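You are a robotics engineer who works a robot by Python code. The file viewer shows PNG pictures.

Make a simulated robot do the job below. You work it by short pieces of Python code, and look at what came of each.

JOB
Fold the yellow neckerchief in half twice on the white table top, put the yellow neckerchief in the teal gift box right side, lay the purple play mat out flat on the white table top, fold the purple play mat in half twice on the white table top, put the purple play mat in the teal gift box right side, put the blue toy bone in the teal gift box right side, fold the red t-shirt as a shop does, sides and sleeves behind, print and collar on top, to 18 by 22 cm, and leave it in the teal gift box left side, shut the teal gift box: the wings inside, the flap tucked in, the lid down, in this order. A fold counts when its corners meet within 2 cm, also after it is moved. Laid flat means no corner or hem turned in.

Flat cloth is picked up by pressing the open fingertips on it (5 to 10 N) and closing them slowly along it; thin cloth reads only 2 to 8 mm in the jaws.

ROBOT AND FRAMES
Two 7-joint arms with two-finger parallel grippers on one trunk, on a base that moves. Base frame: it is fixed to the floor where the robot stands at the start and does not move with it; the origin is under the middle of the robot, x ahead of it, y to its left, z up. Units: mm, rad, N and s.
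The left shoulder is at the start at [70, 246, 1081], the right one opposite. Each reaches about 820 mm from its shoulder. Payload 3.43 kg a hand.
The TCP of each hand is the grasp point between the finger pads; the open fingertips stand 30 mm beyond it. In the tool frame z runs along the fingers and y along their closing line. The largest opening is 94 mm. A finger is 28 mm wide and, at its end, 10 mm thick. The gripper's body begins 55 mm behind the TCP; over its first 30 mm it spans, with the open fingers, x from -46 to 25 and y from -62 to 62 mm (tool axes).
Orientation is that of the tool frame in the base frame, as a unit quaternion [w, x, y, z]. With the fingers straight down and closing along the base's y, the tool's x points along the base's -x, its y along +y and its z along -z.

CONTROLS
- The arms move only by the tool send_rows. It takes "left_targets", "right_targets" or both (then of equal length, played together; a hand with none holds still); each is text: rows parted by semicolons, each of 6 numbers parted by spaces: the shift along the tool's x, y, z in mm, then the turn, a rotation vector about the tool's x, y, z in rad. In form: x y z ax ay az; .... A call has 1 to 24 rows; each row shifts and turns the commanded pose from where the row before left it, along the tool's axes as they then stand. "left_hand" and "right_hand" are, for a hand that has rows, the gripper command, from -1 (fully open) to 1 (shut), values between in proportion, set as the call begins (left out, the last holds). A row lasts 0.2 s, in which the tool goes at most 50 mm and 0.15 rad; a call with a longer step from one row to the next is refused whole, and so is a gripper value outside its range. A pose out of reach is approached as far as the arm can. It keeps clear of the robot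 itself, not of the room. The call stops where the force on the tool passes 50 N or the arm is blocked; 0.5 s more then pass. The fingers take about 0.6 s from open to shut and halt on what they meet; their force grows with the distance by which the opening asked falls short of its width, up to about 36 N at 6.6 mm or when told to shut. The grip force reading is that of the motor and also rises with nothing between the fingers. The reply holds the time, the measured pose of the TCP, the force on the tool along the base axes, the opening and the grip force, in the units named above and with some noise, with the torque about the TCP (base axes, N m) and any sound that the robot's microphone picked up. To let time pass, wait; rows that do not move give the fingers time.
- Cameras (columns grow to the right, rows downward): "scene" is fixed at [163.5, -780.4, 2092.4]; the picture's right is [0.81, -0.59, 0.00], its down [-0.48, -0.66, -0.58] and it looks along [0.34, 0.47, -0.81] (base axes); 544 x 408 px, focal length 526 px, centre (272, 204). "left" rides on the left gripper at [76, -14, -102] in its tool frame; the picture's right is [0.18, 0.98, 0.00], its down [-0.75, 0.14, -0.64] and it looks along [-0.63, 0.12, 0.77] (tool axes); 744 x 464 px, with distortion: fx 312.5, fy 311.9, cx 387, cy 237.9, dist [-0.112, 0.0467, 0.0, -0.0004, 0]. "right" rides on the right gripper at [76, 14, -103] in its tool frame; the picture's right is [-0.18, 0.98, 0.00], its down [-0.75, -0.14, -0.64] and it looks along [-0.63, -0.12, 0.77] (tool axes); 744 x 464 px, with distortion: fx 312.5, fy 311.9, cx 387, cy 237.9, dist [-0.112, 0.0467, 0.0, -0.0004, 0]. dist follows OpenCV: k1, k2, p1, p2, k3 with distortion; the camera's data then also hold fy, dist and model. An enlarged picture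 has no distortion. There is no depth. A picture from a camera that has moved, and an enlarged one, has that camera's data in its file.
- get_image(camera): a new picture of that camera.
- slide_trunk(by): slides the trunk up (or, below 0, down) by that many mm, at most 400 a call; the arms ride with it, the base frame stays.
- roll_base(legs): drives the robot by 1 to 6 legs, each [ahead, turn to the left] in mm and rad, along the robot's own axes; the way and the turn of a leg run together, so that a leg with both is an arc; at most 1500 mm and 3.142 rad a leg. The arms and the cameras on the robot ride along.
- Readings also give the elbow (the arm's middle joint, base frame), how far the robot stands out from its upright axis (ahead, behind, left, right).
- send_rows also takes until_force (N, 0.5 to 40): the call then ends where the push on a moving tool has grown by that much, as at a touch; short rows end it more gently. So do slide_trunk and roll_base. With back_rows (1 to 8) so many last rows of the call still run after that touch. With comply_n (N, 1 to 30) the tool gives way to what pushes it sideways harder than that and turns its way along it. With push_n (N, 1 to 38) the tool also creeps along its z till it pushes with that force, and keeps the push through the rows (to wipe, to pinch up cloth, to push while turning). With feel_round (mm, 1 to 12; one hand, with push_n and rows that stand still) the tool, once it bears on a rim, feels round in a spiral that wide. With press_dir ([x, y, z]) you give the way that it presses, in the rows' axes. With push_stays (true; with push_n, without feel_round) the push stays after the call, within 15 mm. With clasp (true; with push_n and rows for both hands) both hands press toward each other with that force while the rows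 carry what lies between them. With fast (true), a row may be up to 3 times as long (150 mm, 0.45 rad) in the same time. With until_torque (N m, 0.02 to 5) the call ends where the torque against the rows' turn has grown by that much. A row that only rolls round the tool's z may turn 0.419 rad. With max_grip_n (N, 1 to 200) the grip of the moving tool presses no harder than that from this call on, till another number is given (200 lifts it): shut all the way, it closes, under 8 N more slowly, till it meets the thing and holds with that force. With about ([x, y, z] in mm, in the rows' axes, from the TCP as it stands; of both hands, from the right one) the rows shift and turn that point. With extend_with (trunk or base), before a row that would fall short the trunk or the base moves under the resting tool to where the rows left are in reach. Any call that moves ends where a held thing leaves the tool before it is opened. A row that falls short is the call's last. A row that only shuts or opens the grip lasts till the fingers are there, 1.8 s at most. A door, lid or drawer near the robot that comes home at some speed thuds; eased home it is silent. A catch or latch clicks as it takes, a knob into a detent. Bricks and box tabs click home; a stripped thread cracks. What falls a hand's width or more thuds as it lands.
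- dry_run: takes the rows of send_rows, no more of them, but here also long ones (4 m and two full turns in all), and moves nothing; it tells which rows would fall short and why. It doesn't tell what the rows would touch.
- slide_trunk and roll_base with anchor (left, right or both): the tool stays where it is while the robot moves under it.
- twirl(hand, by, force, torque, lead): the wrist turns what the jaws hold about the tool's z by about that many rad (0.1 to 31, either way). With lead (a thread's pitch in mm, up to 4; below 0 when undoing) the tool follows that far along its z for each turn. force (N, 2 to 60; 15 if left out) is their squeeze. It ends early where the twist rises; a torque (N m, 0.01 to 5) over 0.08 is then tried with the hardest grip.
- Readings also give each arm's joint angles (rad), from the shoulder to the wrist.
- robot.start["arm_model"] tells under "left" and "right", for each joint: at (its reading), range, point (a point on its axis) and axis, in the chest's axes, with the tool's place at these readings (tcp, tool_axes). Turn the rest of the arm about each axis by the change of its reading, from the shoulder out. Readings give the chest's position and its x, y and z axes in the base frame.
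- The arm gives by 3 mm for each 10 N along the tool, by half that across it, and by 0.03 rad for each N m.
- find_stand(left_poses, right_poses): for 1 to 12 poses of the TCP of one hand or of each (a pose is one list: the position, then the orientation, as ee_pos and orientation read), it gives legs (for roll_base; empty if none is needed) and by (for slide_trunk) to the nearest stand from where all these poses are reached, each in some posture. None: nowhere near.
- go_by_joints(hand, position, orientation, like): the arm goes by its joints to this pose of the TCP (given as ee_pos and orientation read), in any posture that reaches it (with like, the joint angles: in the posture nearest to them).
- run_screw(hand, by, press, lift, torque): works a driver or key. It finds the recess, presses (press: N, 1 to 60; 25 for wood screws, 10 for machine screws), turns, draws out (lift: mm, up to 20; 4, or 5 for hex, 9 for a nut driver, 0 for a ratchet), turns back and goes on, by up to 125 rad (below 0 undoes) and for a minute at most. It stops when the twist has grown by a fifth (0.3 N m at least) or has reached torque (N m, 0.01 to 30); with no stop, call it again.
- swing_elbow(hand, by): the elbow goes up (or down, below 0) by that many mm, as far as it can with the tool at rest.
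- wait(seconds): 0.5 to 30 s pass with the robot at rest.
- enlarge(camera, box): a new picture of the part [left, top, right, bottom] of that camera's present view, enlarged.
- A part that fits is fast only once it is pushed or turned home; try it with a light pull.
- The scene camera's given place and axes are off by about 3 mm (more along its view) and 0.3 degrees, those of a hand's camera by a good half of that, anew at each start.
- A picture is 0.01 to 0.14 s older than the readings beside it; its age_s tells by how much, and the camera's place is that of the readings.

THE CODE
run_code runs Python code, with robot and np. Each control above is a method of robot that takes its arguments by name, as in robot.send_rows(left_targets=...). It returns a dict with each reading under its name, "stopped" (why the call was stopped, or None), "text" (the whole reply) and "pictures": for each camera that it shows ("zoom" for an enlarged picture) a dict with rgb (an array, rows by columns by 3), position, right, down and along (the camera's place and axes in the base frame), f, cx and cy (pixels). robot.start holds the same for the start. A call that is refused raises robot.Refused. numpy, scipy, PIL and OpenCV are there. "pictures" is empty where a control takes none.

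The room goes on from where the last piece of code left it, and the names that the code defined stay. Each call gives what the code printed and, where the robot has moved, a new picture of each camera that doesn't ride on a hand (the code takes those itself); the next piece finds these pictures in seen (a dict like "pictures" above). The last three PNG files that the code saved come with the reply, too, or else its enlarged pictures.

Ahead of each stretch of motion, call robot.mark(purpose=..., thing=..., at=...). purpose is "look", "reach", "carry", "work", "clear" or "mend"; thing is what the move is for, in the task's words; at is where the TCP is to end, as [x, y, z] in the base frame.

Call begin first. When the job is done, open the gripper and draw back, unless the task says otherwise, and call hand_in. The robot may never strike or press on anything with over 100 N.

Request:
begin()

```text
The code runs in /workdir/runs/start0.
t: 0.0
left_ee_pos: [538.6, 170.7, 1093.6]
left_orientation: [0.0, -0.001, 1.0, 0.0]
left_wrist_force: [0.0, 0.0, 0.0]
left_moment: [0.0, 0.0, 0.0]
left_finger_gap: 94.1
left_finger_force: 0.0
left_joint angles: [2.534, 0.38, 0.71, 1.403, -0.105, -1.768, 1.115]
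left_elbow: [246.0, 336.0, 1295.0]
right_ee_pos: [370.3, -207.5, 1063.8]
right_orientation: [0.001, 0.0, 1.0, 0.001]
right_wrist_force: [0.0, 0.0, 0.0]
right_moment: [0.0, 0.0, 0.0]
right_finger_gap: 94.1
right_finger_force: 0.0
right_joint angles: [2.66, 0.991, 0.96, 2.162, -0.312, -1.927, 1.62]
right_elbow: [168.0, -475.0, 1232.0]
trunk travel left (down, up): [-661.0, 179.0]
robot x, y, heading: [3.4, -1.4, 0.001]
stands out: [600.0, 270.0, 420.0, 550.0]
chest position: [0.2, -0.1, 1081.2]
chest axes: [[1.0, 0.0, -0.0002], [0.0, 1.0, 0.0001], [0.0002, -0.0001, 1.0]]
at 0 s; pictures: scene
```

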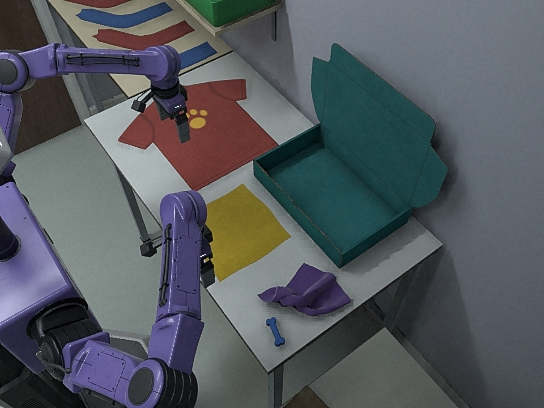

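```python
import numpy as np, cv2, json
from PIL import Image
print(robot.start.keys())
for k,v in robot.start.items():
    if k not in ('pictures','text'): print(k, v)
print({k:{kk:(vv if kk!='rgb' else vv.shape) for kk,vv in v.items()} for k,v in robot.start['pictures'].items()})
def save(img,name,scale=1):
    if scale!=1: img=cv2.resize(img,None,fx=scale,fy=scale,interpolation=cv2.INTER_CUBIC)
    Image.fromarray(img).save(name)
rl=robot.get_image(camera='left'); rr=robot.get_image(camera='right')
print(rl['text'])
print({k:{kk:(vv if kk!='rgb' else vv.shape) for kk,vv in v.items()} for k,v in rl['pictures'].items()})
save(rl['pictures']['left']['rgb'],'l.png',1.5); save(rr['pictures']['right']['rgb'],'r.png',1.5)
z=robot.enlarge(camera='scene',box=[70,30,470,390])
print({k:{kk:(vv if kk!='rgb' else vv.shape) for kk,vv in v.items()} for k,v in z['pictures'].items()})
save(z['pictures']['zoom']['rgb'],'z.png')
```

```text
dict_keys(['stopped', 'text', 't', 'left_ee_pos', 'left_orientation', 'left_wrist_force', 'left_moment', 'left_finger_gap', 'left_finger_force', 'left_joint angles', 'left_elbow', 'right_ee_pos', 'right_orientation', 'right_wrist_force', 'right_moment', 'right_finger_gap', 'right_finger_force', 'right_joint angles', 'right_elbow', 'trunk travel left (down, up)', 'robot x, y, heading', 'stands out', 'chest position', 'chest axes', 'pictures', 'arm_model'])
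stopped None
t 0.0
left_ee_pos [538.6, 170.7, 1093.6]
left_orientation [0.0, -0.001, 1.0, 0.0]
left_wrist_force [0.0, 0.0, 0.0]
left_moment [0.0, 0.0, 0.0]
left_finger_gap 94.1
left_finger_force 0.0
left_joint angles [2.534, 0.38, 0.71, 1.403, -0.105, -1.768, 1.115]
left_elbow [246.0, 336.0, 1295.0]
right_ee_pos [370.3, -207.5, 1063.8]
right_orientation [0.001, 0.0, 1.0, 0.001]
right_wrist_force [0.0, 0.0, 0.0]
right_moment [0.0, 0.0, 0.0]
right_finger_gap 94.1
right_finger_force 0.0
right_joint angles [2.66, 0.991, 0.96, 2.162, -0.312, -1.927, 1.62]
right_elbow [168.0, -475.0, 1232.0]
trunk travel left (down, up) [-661.0, 179.0]
robot x, y, heading [3.4, -1.4, 0.001]
stands out [600.0, 270.0, 420.0, 550.0]
chest position [0.2, -0.1, 1081.2]
chest axes [[1.0, 0.0, -0.0002], [0.0, 1.0, 0.0001], [0.0002, -0.0001, 1.0]]
arm_model {'left': {'at': [2.53369, 0.38013, 0.70983, 1.40255, -0.1042, -1.76749, 1.11596], 'range': [[-1.15192, 2.96706], [-0.40143, 2.56563], [-2.56563, 2.56563], [0.03491, 2.51327], [-2.86234, 2.86234], [-2.86234, 2.86234], [-3.00197, 3.00197]], 'point': [[69.8, 177.2, 0.1], [69.8, 246.4, 0.1], [115.9, 278.6, 66.3], [245.9, 335.9, 213.8], [347.4, 292.5, 226.2], [538.2, 170.9, 202.6], [538.2, 170.9, 147.6]], 'axis': [[0.0, -1.0, 0.0001], [-0.8209, 0.0, 0.5711], [-0.5303, -0.3711, -0.7623], [0.3743, 0.7043, -0.6033], [-0.8388, 0.5345, 0.1036], [-0.7775, -0.3812, 0.5002], [-0.0001, 0.0001, 1.0]], 'slides': [False, False, False, False, False, False, False], 'tcp': [538.2, 170.9, 12.6], 'tool_axes': [[-1.0, -0.0011, -0.0001], [-0.0011, 1.0, -0.0001], [0.0001, -0.0001, -1.0]]}, 'right': {'at': [2.65971, 0.99065, 0.96045, 2.16194, -0.31172, -1.92649, 1.61914], 'range': [[-1.15192, 2.96706], [-0.40143, 2.56563], [-2.56563, 2.56563], [0.03491, 2.51327], [-2.86234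, 2.86234], [-2.86234, 2.86234], [-3.00197, 3.00197]], 'point': [[69.8, -177.0, 0.1], [69.8, -246.2, 0.1], [91.9, -318.8, 42.3], [167.8, -475.0, 150.9], [245.9, -398.4, 169.9], [369.6, -207.6, 172.9], [369.7, -207.5, 117.9]], 'axis': [[0.0, -1.0, 0.0001], [0.8862, 0.0, -0.4632], [0.2539, -0.8363, 0.4859], [-0.5041, 0.3143, 0.8044], [0.5439, 0.839, 0.013], [0.8657, 0.0427, -0.4987], [0.0016, 0.0015, -1.0]], 'slides': [False, False, False, False, False, False, False], 'tcp': [369.9, -207.3, -17.1], 'tool_axes': [[-1.0, -0.0001, -0.0016], [-0.0001, 1.0, 0.0015], [0.0016, 0.0015, -1.0]]}}
{'scene': {'position': array([ 163.5, -780.4, 2092.4]), 'right': array([ 0.8086, -0.5884,  0.    ]), 'down': array([-0.4772, -0.6559, -0.5849]), 'along': array([ 0.3441,  0.473 , -0.8111]), 'f': 525.8, 'cx': 272.0, 'cy': 204.0, 'age_s': 0.127, 'rgb': (408, 544, 3)}, 'right': {'position': array([ 294.5, -193.6, 1167.3]), 'right': array([0.1836, 0.983 , 0.0017]), 'down': array([ 0.7539, -0.142 ,  0.6415]), 'along': array([ 0.6309, -0.1166, -0.7671]), 'f': 312.5, 'cx': 387.0, 'cy': 237.9, 'fy': 311.9, 'dist': array([-0.112 ,  0.0467,  0.    , -0.0004,  0.    ]), 'model': 'radial', 'age_s': 0.02, 'rgb': (464, 744, 3)}, 'left': {'position': array([ 462.4,  156. , 1195.7]), 'right': array([-1.856e-01,  9.826e-01,  5.000e-04]), 'down': array([0.7547, 0.1423, 0.6405]), 'along': array([ 0.6293,  0.1193, -0.768 ]), 'f': 312.5, 'cx': 387.0, 'cy': 237.9, 'fy': 311.9, 'dist': array([-0.112 ,  0.0467,  0.    , -0.0004,  0.    ]), 'model': 'radial', 'age_s': 0.033, 'rgb': (464, 744, 3)}}
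taken
{'left': {'position': array([ 462.4,  156. , 1195.7]), 'right': array([-1.856e-01,  9.826e-01,  5.000e-04]), 'down': array([0.7547, 0.1423, 0.6405]), 'along': array([ 0.6293,  0.1193, -0.768 ]), 'f': 312.5, 'cx': 387.0, 'cy': 237.9, 'fy': 311.9, 'dist': array([-0.112 ,  0.0467,  0.    , -0.0004,  0.    ]), 'model': 'radial', 'age_s': 0.033, 'rgb': (464, 744, 3)}}
{'zoom': {'position': array([ 163.5, -780.4, 2092.4]), 'right': array([ 0.8086, -0.5884,  0.    ]), 'down': array([-0.4772, -0.6559, -0.5849]), 'along': array([ 0.3441,  0.473 , -0.8111]), 'f': 595.9, 'cx': 274.3, 'cy': 197.2, 'age_s': 0.127, 'rgb': (408, 544, 3)}}
at 0 s; pictures: l.png, r.png, z.png
```

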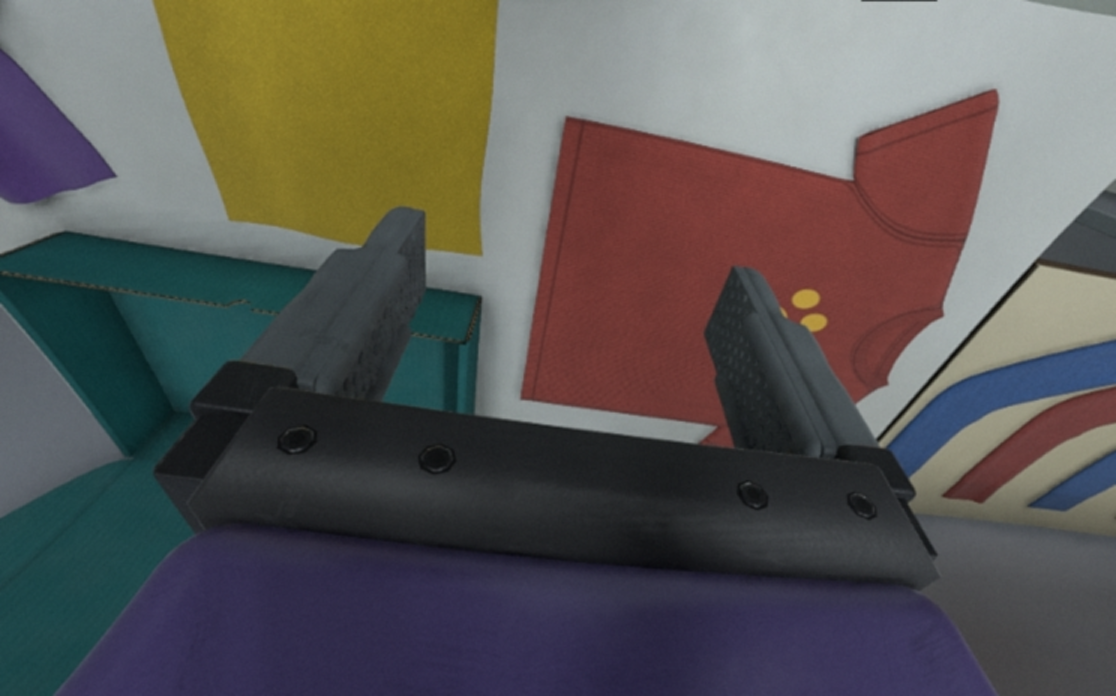

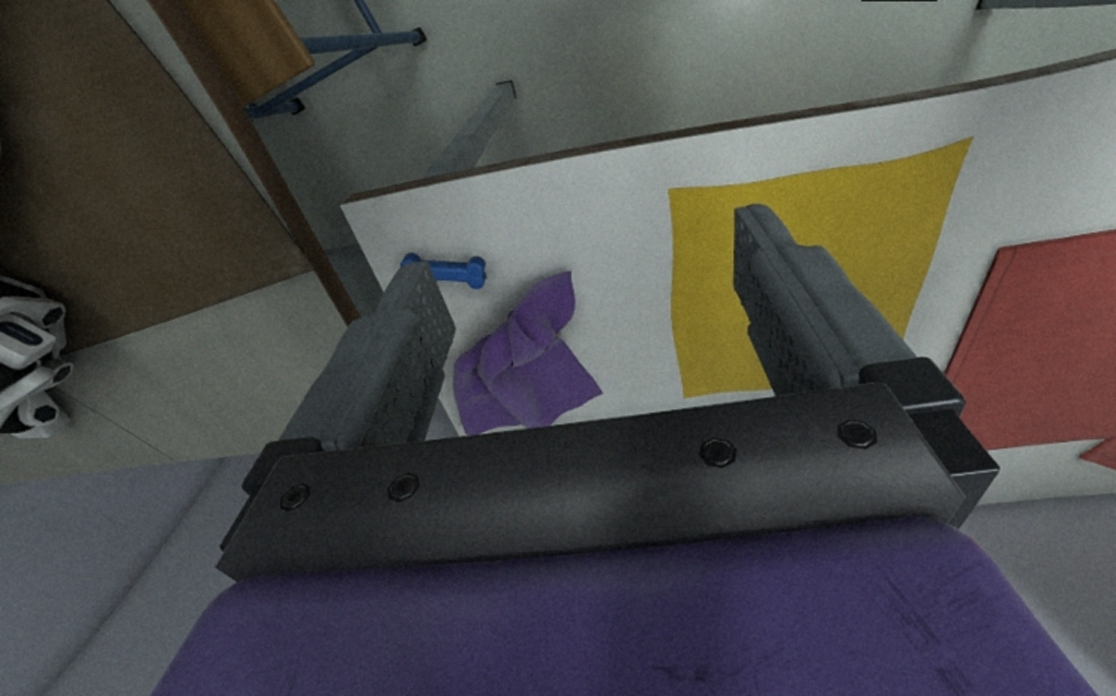

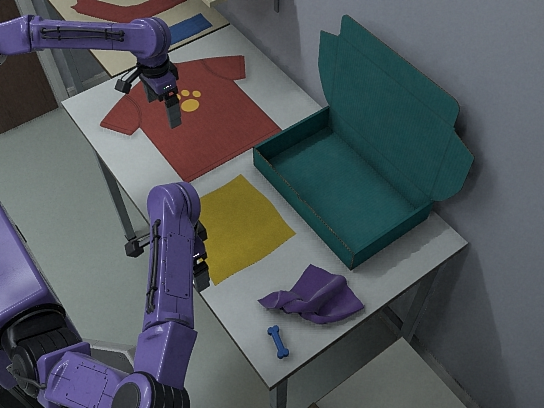

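```python
def zoom(box,cam='scene'):
    return robot.enlarge(camera=cam,box=list(box))['pictures']['zoom']
def ray(p,u,v):
    x=(u-p['cx'])/p['f']; y=(v-p['cy'])/p.get('fy',p['f'])
    if 'dist' in p and p['dist'] is not None:
        K=np.array([[p['f'],0,p['cx']],[0,p.get('fy',p['f']),p['cy']],[0,0,1.]])
        q=cv2.undistortPointsIter(np.array([[[u,v]]],float),K,np.array(p['dist'],float),None,None,(3,100,1e-9))[0,0]
        x,y=q
    d=x*np.array(p['right'])+y*np.array(p['down'])+np.array(p['along'])
    return np.array(p['position'],float),d/np.linalg.norm(d)
def onz(p,u,v,z):
    o,d=ray(p,u,v); return o+d*(z-o[2])/d[2]
def proj(p,P):
    P=np.asarray(P,float); D=P-np.array(p['position'])
    zc=D@np.array(p['along']); x=D@np.array(p['right'])/zc; y=D@np.array(p['down'])/zc
    if 'dist' in p and p['dist'] is not None:
        k1,k2,p1,p2,k3=p['dist']; r2=x*x+y*y; s=1+k1*r2+k2*r2*r2+k3*r2**3
        x,y=x*s+2*p1*x*y+p2*(r2+2*x*x), y*s+p1*(r2+2*y*y)+2*p2*x*y
    u=p['cx']+p['f']*x; v=p['cy']+p.get('fy',p['f'])*y
    u=np.where(zc>0,u,-1e4)
    return np.stack([u,v],-1)
def tri(obs):
    A=np.zeros((3,3)); b=np.zeros(3); R=[]
    for p,u,v in obs:
        o,d=ray(p,u,v); M=np.eye(3)-np.outer(d,d); A+=M; b+=M@o; R.append((o,M))
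    X=np.linalg.solve(A,b)
    return X.round(1),[round(float(np.linalg.norm(M@(X-o))),1) for o,M in R]
L0=rl['pictures']['left']; R0=rr['pictures']['right']; S0=robot.start['pictures']['scene']
za=zoom([240,30,460,280]); zb=zoom([240,110,360,200]); zc=zoom([300,190,450,290])
save(za['rgb'],'a.png',2); save(zb['rgb'],'b.png',2); save(zc['rgb'],'c.png',2)
print(tri([(S0,290.5,237.5),(L0,229/1.5,219/1.5),(R0,684/1.5,397/1.5)]))
print(tri([(S0,243,184),(L0,482/1.5,254/1.5)]))
print(tri([(S0,196,191),(L0,567/1.5,117/1.5),(R0,998/1.5,248/1.5)]))
print(tri([(S0,268,373),(R0,341/1.5,206/1.5)]))
```

```text
(array([ 693.1, -145.5,  781.9]), [1.1, 0.5, 0.6])
(array([691.1, 101. , 781.2]), [0.4, 0.4])
(array([552.7, 162.1, 783.5]), [3.4, 2.0, 1.4])
(array([ 406.7, -428.9,  775.5]), [0.1, 0.1])
at 0 s; pictures: a.png, b.png, c.png
```

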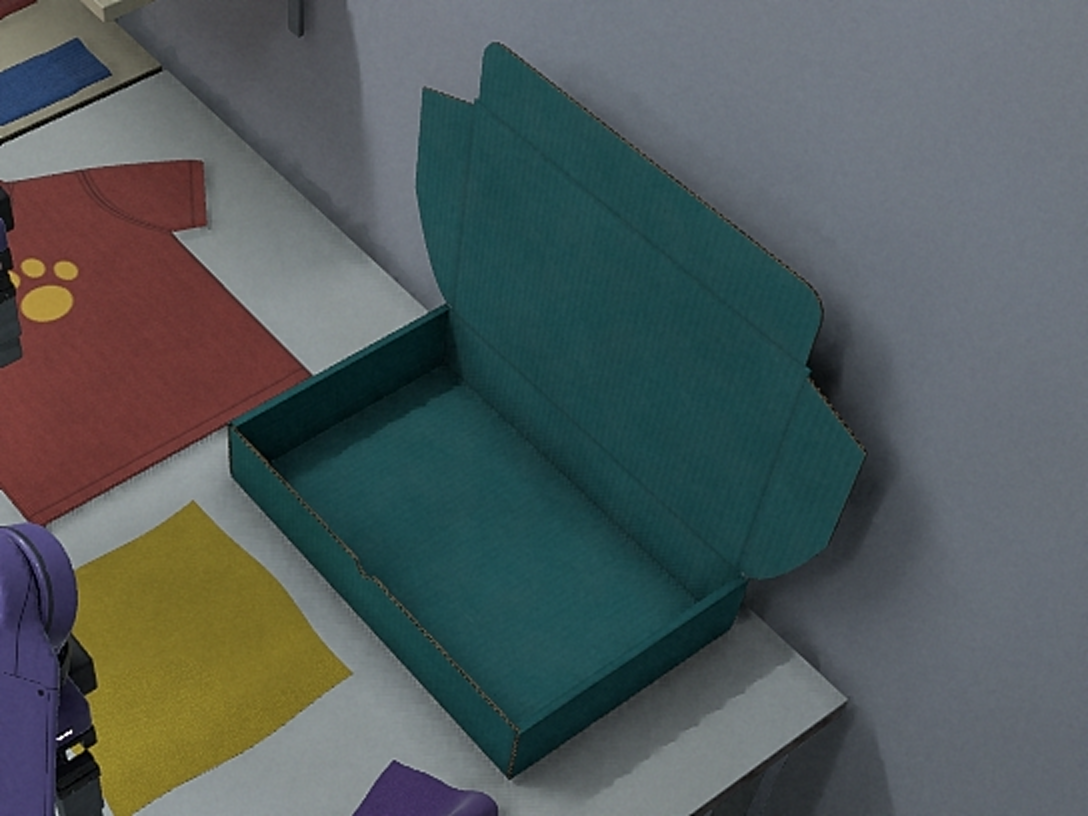

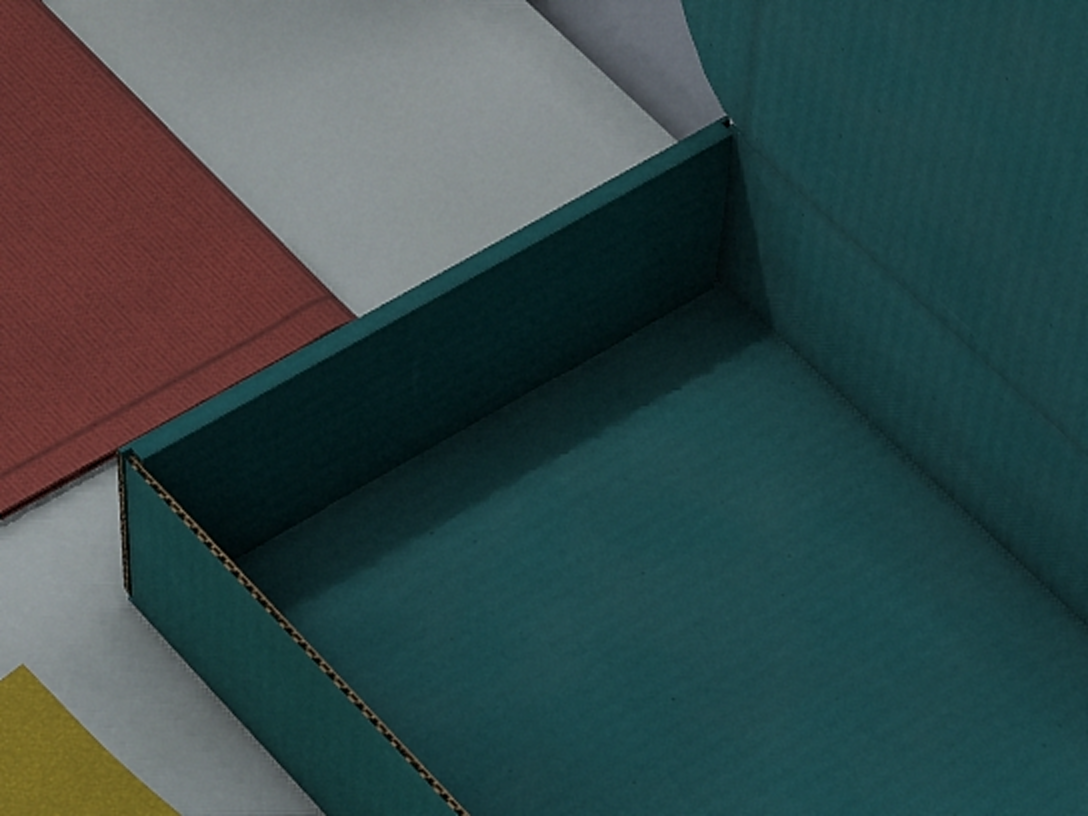

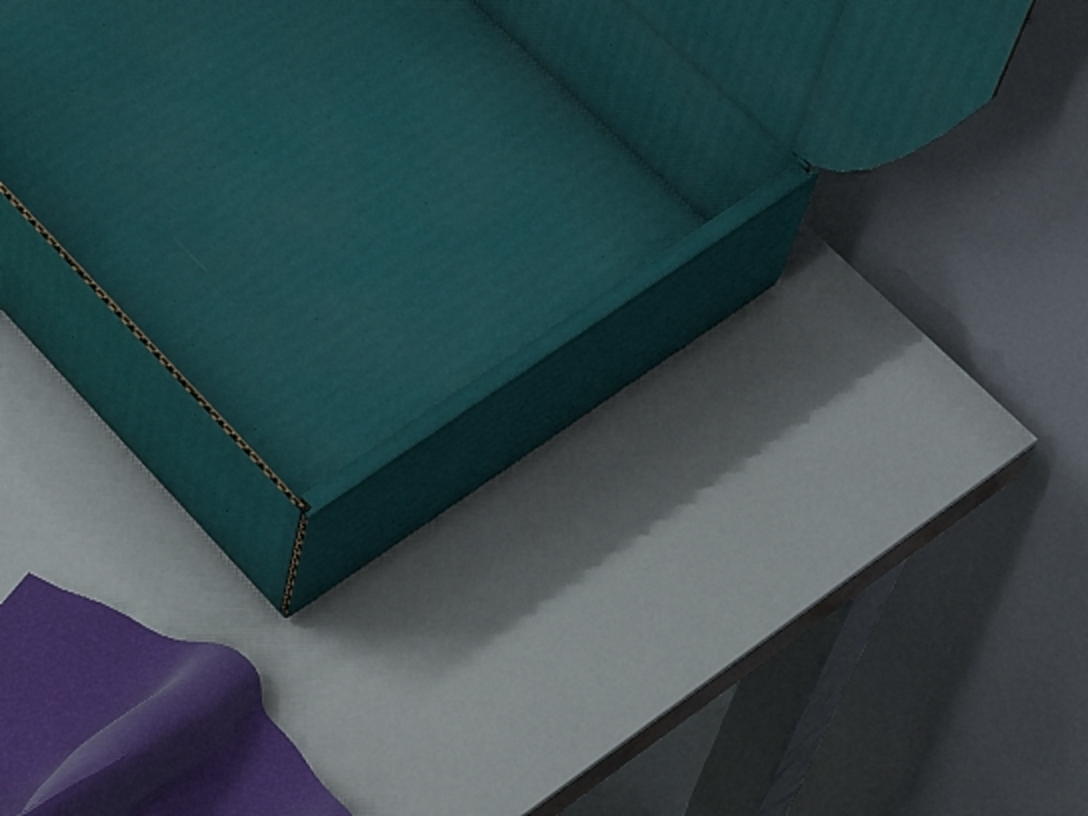

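```python
ZT=780.
def ortho(p,xr,yr,z=None,s=1.0):
    # picture: up = +x, left = +y
    if z is None: z=ZT
    xs=np.arange(xr[1],xr[0],-1/s); ys=np.arange(yr[1],yr[0],-1/s)
    Y,X=np.meshgrid(ys,xs); P=np.stack([X,Y,np.full_like(X,z)],-1)
    uv=proj(p,P).astype(np.float32)
    h,w=p['rgb'].shape[:2]
    m=(uv[...,0]>=0)&(uv[...,0]<=w-1)&(uv[...,1]>=0)&(uv[...,1]<=h-1)
    im=cv2.remap(p['rgb'],uv[...,0],uv[...,1],cv2.INTER_CUBIC); im[~m]=0
    return im,m
def grid(im,xr,yr,s,step=50):
    im=im.copy(); ov=im.copy()
    for x in range(int(np.ceil(xr[0]/step))*step,int(xr[1])+1,step):
        r=int(round((xr[1]-x)*s)); cv2.line(ov,(0,r),(im.shape[1],r),(255,255,255),1)
    for y in range(int(np.ceil(yr[0]/step))*step,int(yr[1])+1,step):
        c=int(round((yr[1]-y)*s)); cv2.line(ov,(c,0),(c,im.shape[0]),(255,255,255),1)
    im=cv2.addWeighted(im,0.75,ov,0.25,0)
    for x in range(int(np.ceil(xr[0]/step))*step,int(xr[1])+1,step):
        r=int(round((xr[1]-x)*s)); cv2.putText(im,str(x),(2,r-2),0,0.42,(0,255,255),1,cv2.LINE_AA)
    for y in range(int(np.ceil(yr[0]/step))*step,int(yr[1])+1,step):
        c=int(round((yr[1]-y)*s)); cv2.putText(im,str(y),(c+2,12),0,0.42,(0,255,255),1,cv2.LINE_AA)
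    return im
def bright(im,g=1.35): return np.clip(im.astype(float)*g,0,255).astype(np.uint8)
def smap(xr,yr,z=None,s=1.0,name=None,tile=(136,102),step=50,g=1.3):
    if z is None: z=ZT
    C=proj(S0,np.array([[x,y,z] for x in xr for y in yr]))
    u0,v0=np.maximum(C.min(0)-2,0); u1,v1=np.minimum(C.max(0)+2,[544,408])
    out=None
    nu=max(1,int(np.ceil((u1-u0)/(tile[0]-4)))); nv=max(1,int(np.ceil((v1-v0)/(tile[1]-4))))
    for i in range(nu):
        for j in range(nv):
            a=min(u0+i*(tile[0]-4),544-tile[0]); b=min(v0+j*(tile[1]-4),408-tile[1])
            p=zoom([int(a),int(b),int(a)+tile[0],int(b)+tile[1]])
            im,m=ortho(p,xr,yr,z,s)
            if out is None: out=im
            else: out[m]=im[m]
    if name: save(grid(bright(out,g),xr,yr,s,step),name)
    return out
M0=smap((350,1100),(-500,700),s=1.1,name='map.png')
zm=zoom([245,250,365,355]); save(bright(zm['rgb']),'b.png',2)
zr=robot.enlarge(camera='right',box=[260,150,430,300])['pictures']['zoom']; save(bright(zr['rgb']),'c.png',2)
```

```text
at 0 s; pictures: map.png, b.png, c.png
```

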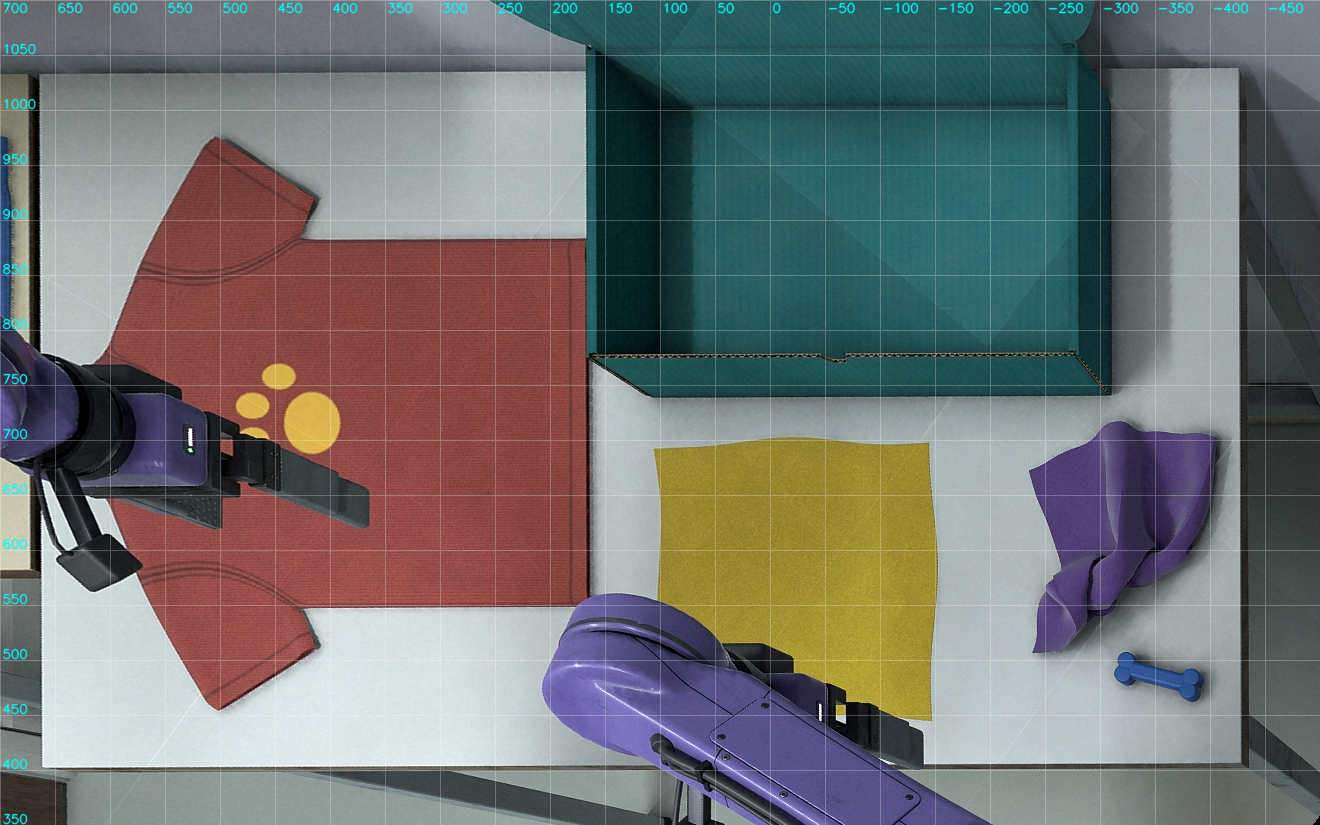

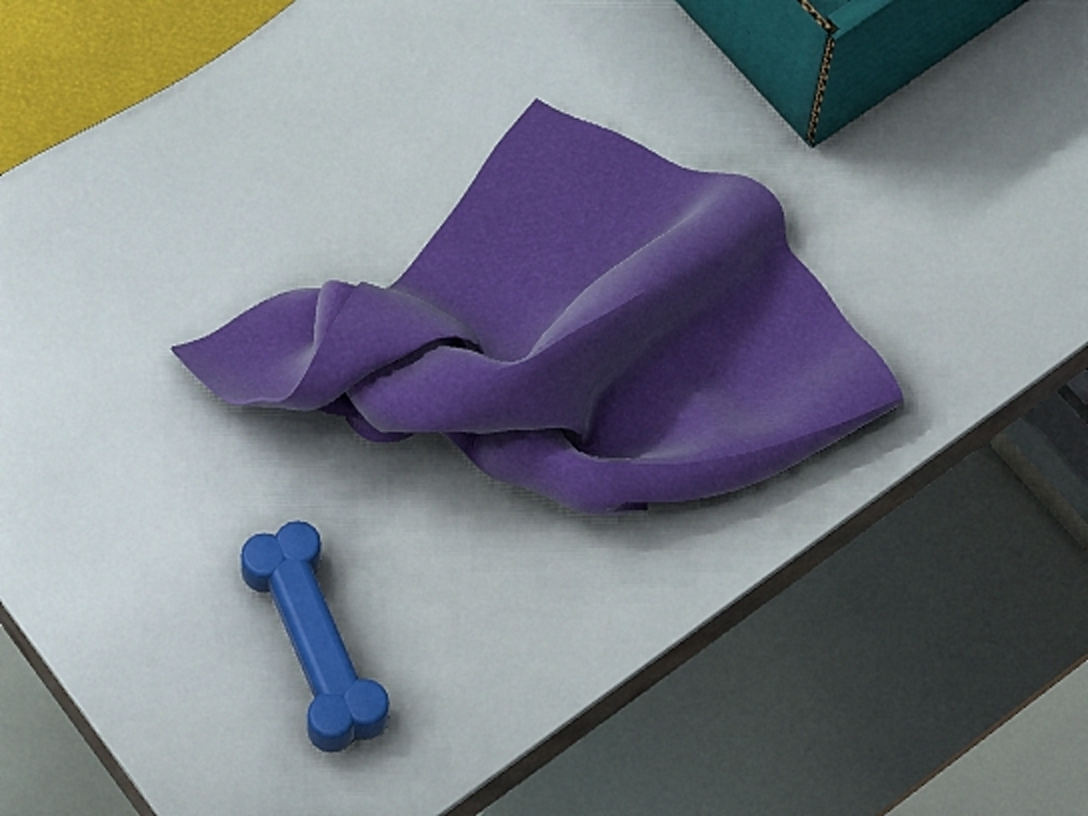

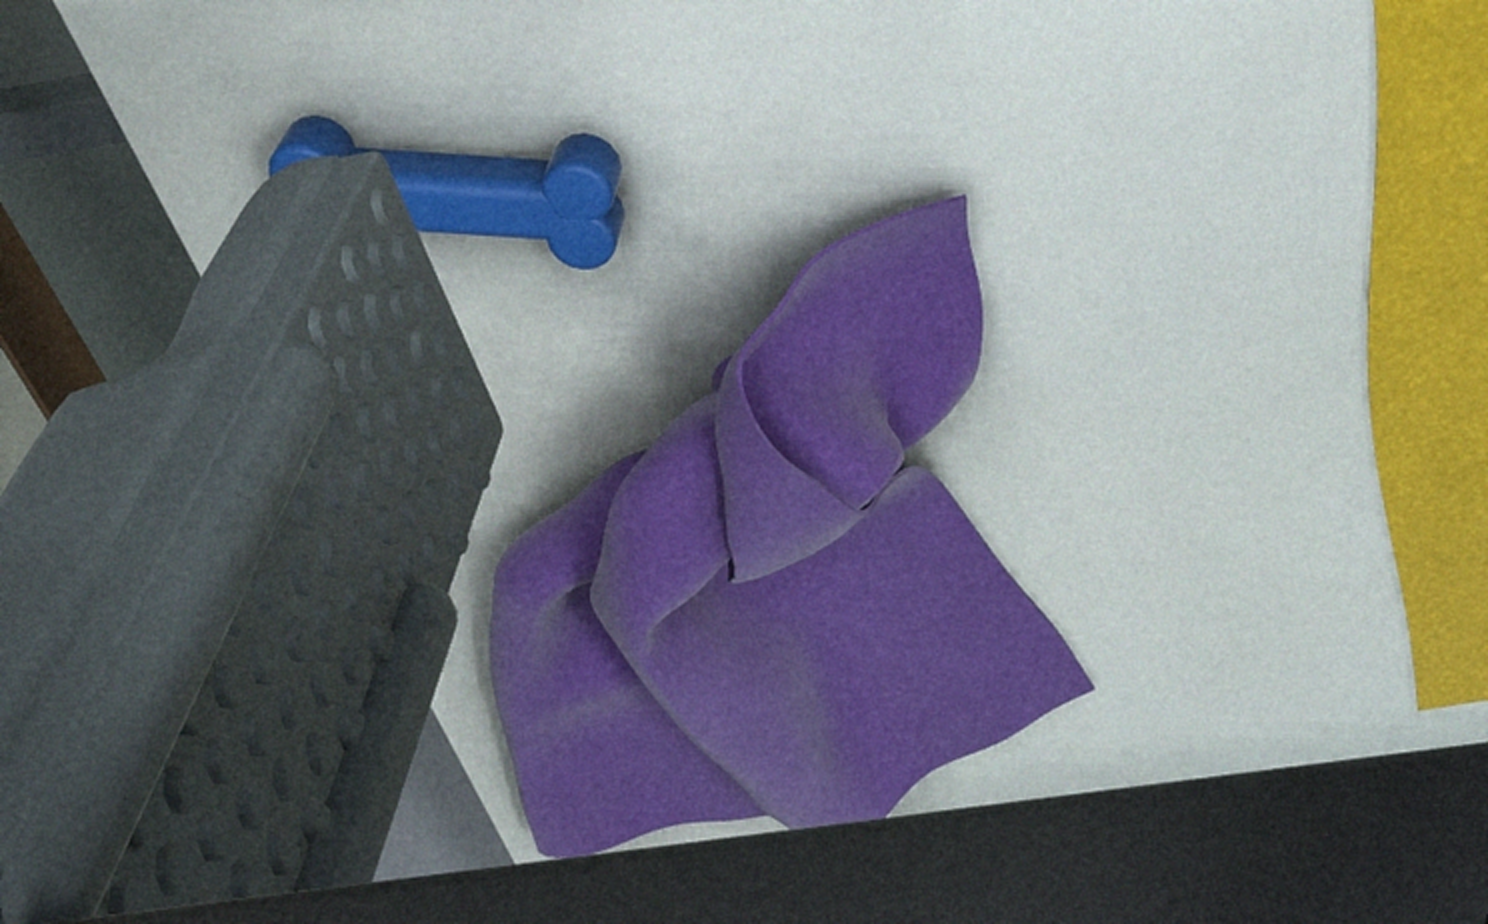

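```python
z1=zoom([0,150,300,408]); save(bright(z1['rgb'],1.5),'a.png',2)
z2=zoom([40,0,300,200]); save(bright(z2['rgb'],1.3),'b.png',2)
Q0=[0,0,1,0]
for P in ([[880,-200,830]+Q0],[[930,-200,830]+Q0],[[690,-140,810]+Q0]):
    print(robot.find_stand(right_poses=P)['text'])
print(robot.find_stand(right_poses=[[810,180,810]+Q0],left_poses=[[810,580,810]+Q0])['text'])
```

```text
legs: [[375.0, 0.0]]
by: 0.0
legs: [[375.0, 0.0]]
by: 0.0
legs: [[150.0, 0.0]]
by: 0.0
legs: [[0.0, 0.644], [375.0, 0.0], [0.0, -0.644]]
by: 0.0
at 0 s; pictures: scene, a.png, b.png
```

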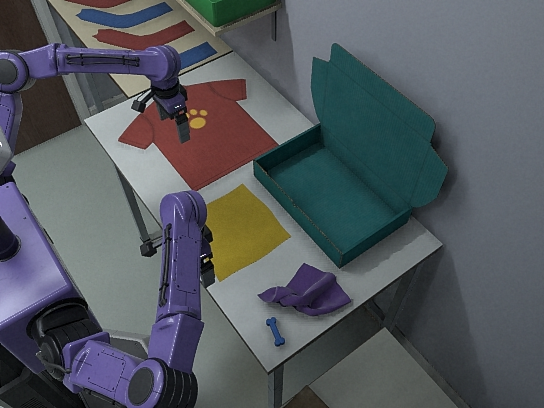

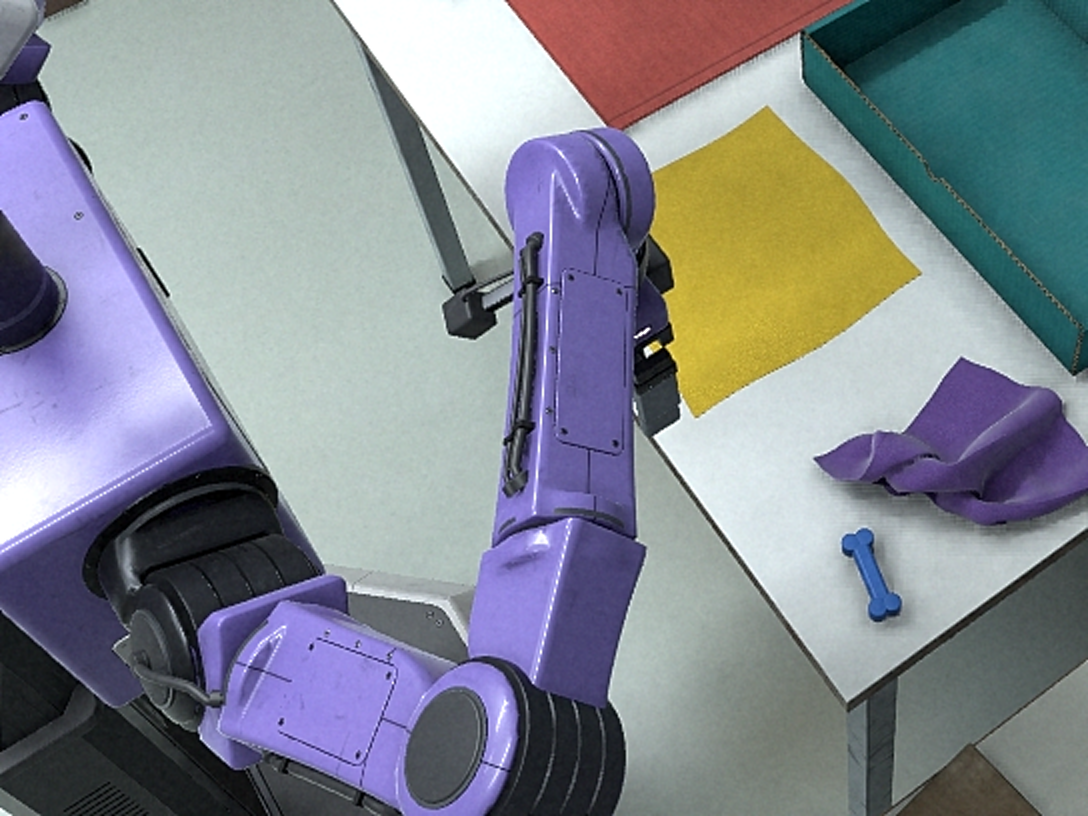

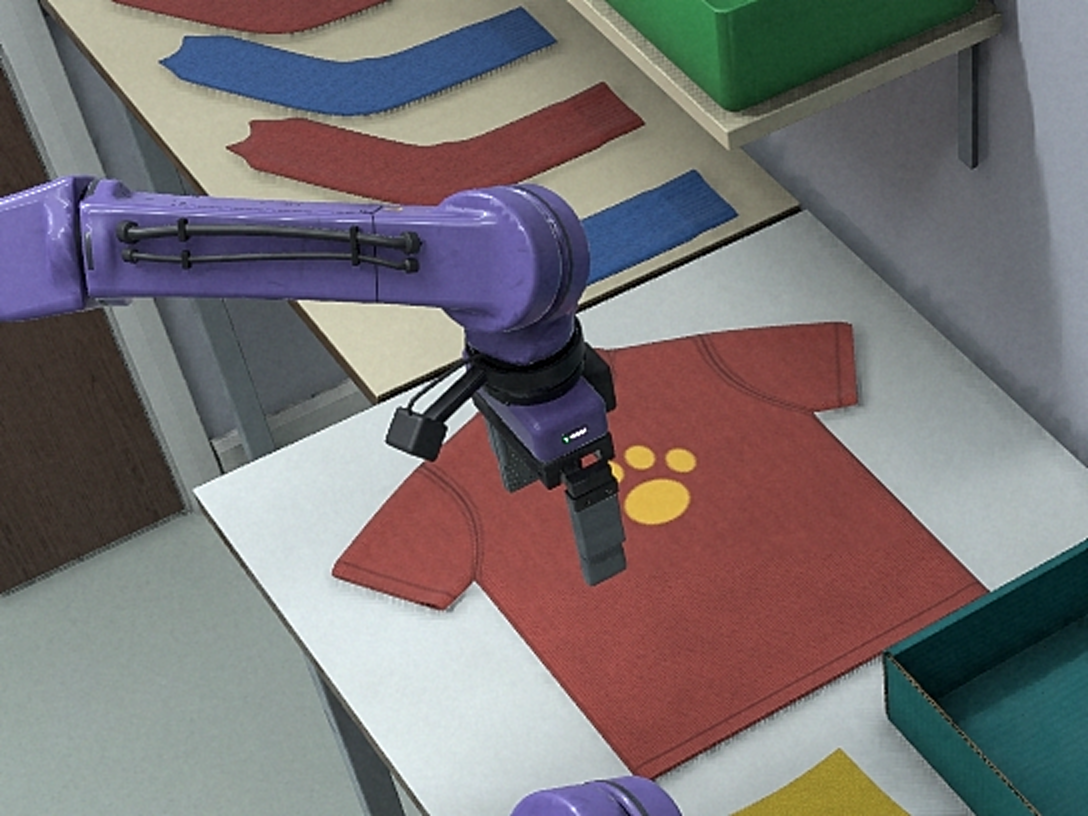

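```python
def ony(p,u,v,y):
    o,d=ray(p,u,v); return o+d*(y-o[1])/d[1]
def onx(p,u,v,x):
    o,d=ray(p,u,v); return o+d*(x-o[0])/d[0]
np.set_printoptions(precision=1,suppress=True,linewidth=150)
for uv in [(228,440),(0,560),(125,705),(0,600),(325,575)]:
    print(uv,[ony(z1,uv[0]/2,uv[1]/2,y) for y in(-150,-165,-177)])
for zz in (1130,1150,1170):
    print(zz,onz(z1,228/2,440/2,zz),onz(z1,42/2,100/2,zz))
for zz in (200,300,400): print('base',zz,onz(z1,470/2,592/2,zz),onz(z1,330/2,568/2,zz))
# box
print('FR bottom',onz(zc,287/2,616/2,ZT),'BR bottom',onz(zc,776/2,284/2,ZT),'FL bottom',onz(zb,130/2,597/2,ZT))
print('FR top',onx(zc,305/2,508/2,741),'FL top',onx(zb,122/2,453/2,740))
for nm,(p,u,v) in dict(FRt=(zc,308,510),BRt=(zc,815,172),BLt=(zb,728,120),FLt=(zb,120,452)).items():
    print(nm,[onz(p,u/2,v/2,h) for h in (850,855,860)])
z3=zoom([0,250,200,408]); save(bright(z3['rgb'],2.0),'a.png',2)
z4=zoom([295,30,395,140]); save(bright(z4['rgb'],1.5),'b.png',2)
z5=zoom([370,90,470,230]); save(bright(z5['rgb'],1.5),'c.png',2)
```

```text
(228, 440) [array([ 120.2, -150. , 1125.4]), array([ 121.2, -165. , 1148.4]), array([ 122.1, -177. , 1166.8])]
(0, 560) [array([ -24.3, -150. , 1134.5]), array([ -19.8, -165. , 1157.3]), array([ -16.2, -177. , 1175.5])]
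(125, 705) [array([ -37.6, -150. ,  887. ]), array([ -32.8, -165. ,  915.6]), array([ -29. , -177. ,  938.6])]
(0, 600) [array([ -41.1, -150. , 1095. ]), array([ -36.2, -165. , 1118.8]), array([ -32.3, -177. , 1137.7])]
(325, 575) [array([ 123.2, -150. ,  897.6]), array([ 124.2, -165. ,  926. ]), array([ 125. , -177. ,  948.7])]
1130 [ 120.4 -153.  1130. ] [ 122.6  187.2 1130. ]
1150 [ 121.3 -166.  1150. ] [ 123.4  167.1 1150. ]
1170 [ 122.2 -179.1 1170. ] [ 124.3  147.  1170. ]
base 200 [229.6  97.4 200. ] [108.4 222.6 200. ]
base 300 [226.1  51.  300. ] [111.3 169.6 300. ]
base 400 [222.6   4.6 400. ] [114.2 116.6 400. ]
FR bottom [ 742.1 -309.7  780. ] BR bottom [1006.5 -309.9  780. ] FL bottom [739.9 108.  780. ]
FR top [ 741.  -308.2  861.7] FL top [740.  109.3 856.6]
FRt [array([ 746.9, -305. ,  850. ]), array([ 744.5, -306.9,  855. ]), array([ 742.2, -308.8,  860. ])]
BRt [array([1012.3, -305.4,  850. ]), array([1008.9, -307.3,  855. ]), array([1005.5, -309.2,  860. ])]
BLt [array([1010.4,  114.8,  850. ]), array([1007. ,  111.2,  855. ]), array([1003.6,  107.6,  860. ])]
FLt [array([742.8, 114.8, 850. ]), array([740.5, 111.2, 855. ]), array([738.1, 107.6, 860. ])]
at 0 s; pictures: a.png, b.png, c.png
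```

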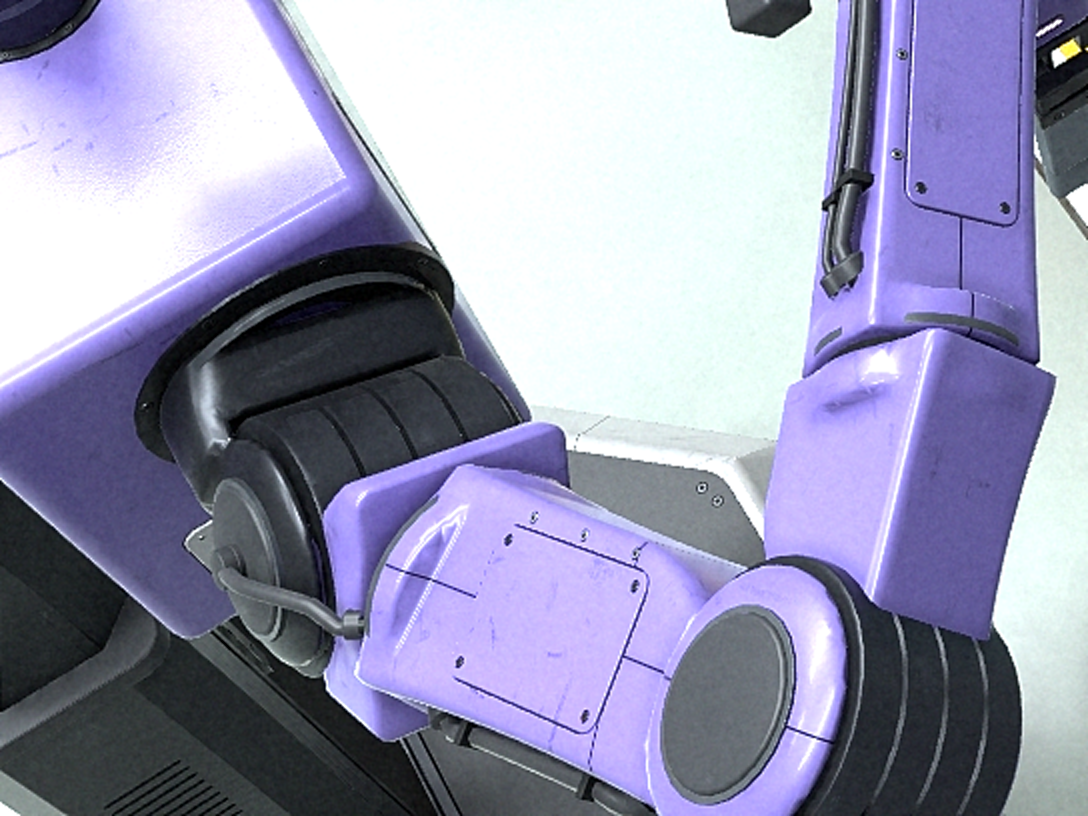

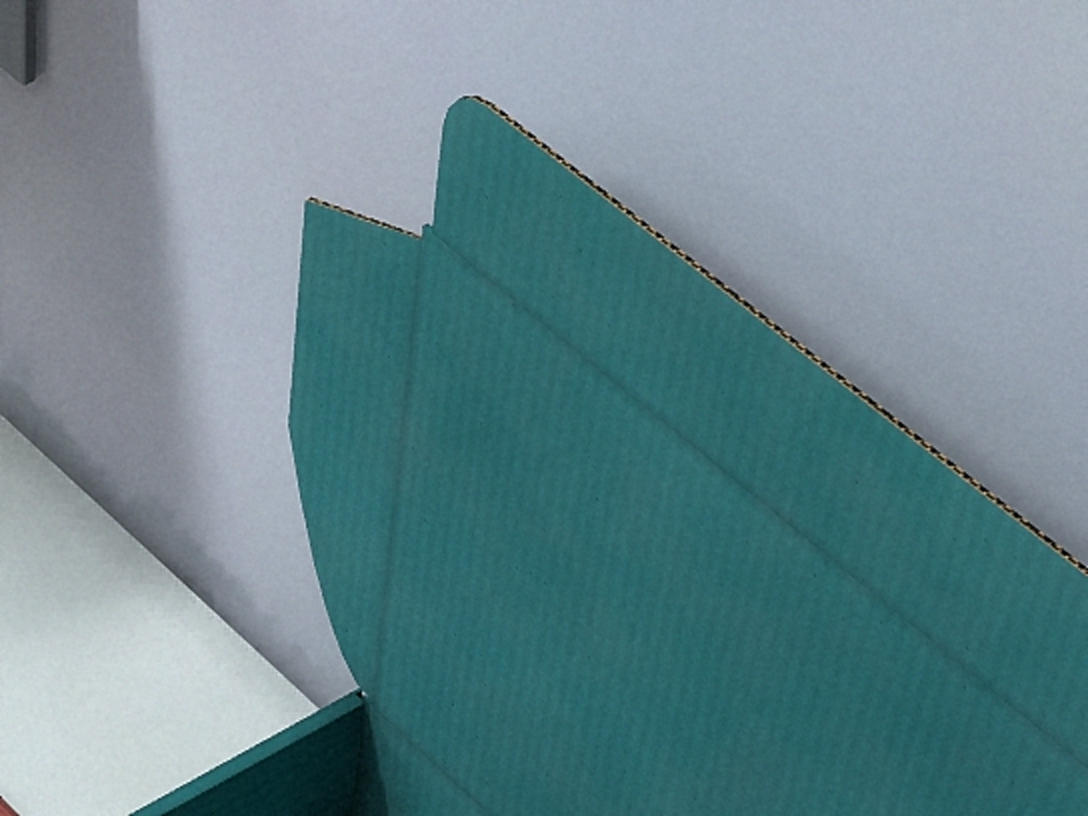

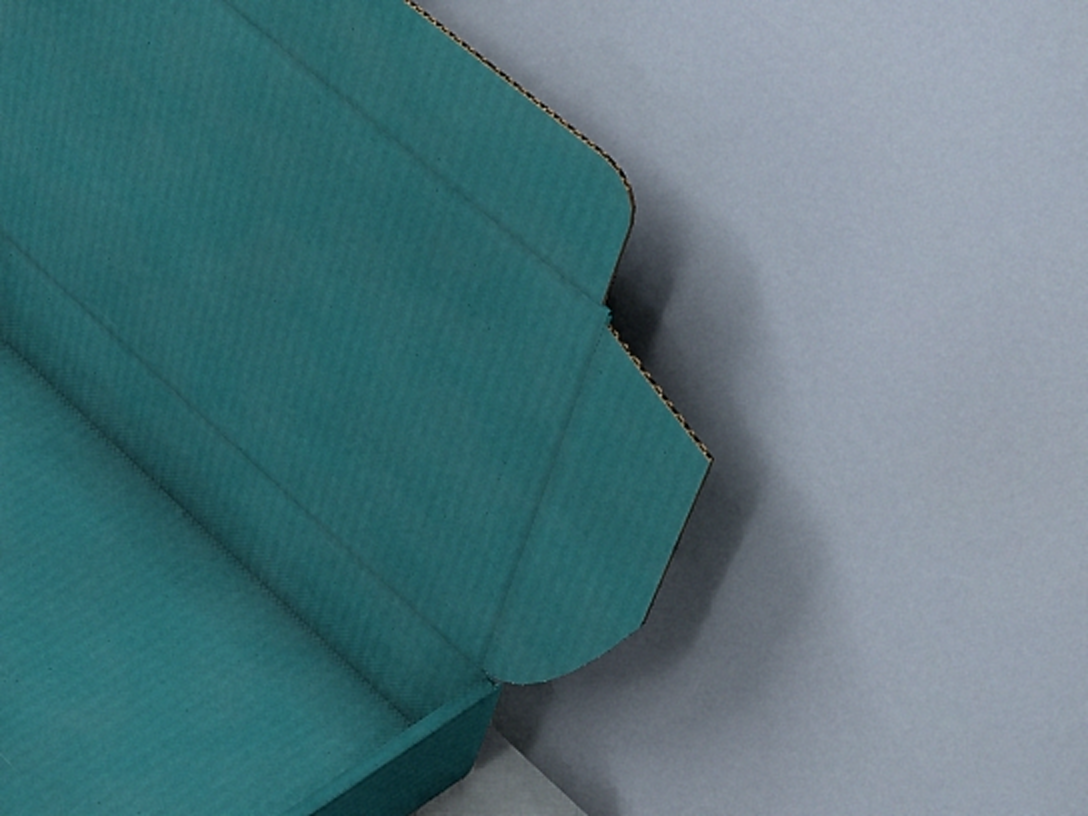

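```python
za_=robot.enlarge(camera='right',box=[290,170,414,247])['pictures']['zoom']; save(bright(za_['rgb'],1.5),'a.png',1.6)
zb_=zoom([255,255,357,325]); save(bright(zb_['rgb'],1.7),'b.png',2.2)
zc_=zoom([125,60,215,150]); save(bright(zc_['rgb'],1.7),'c.png',2.2)
print(tri([(zm,537/2,99/2),(zr,1094/2,689/2)]), tri([(zm,172/2,349/2),(zr,966/2,196/2)]), tri([(zm,903/2,402/2),(zr,540/2,852/2)]))
```

```text
(array([ 671.9, -236.6,  781. ]), [0.7, 0.7]) (array([ 505.5, -241.2,  784.8]), [0.2, 0.2]) (array([ 695.7, -410. ,  793.9]), [0.3, 0.3])
at 0 s; pictures: a.png, b.png, c.png
```

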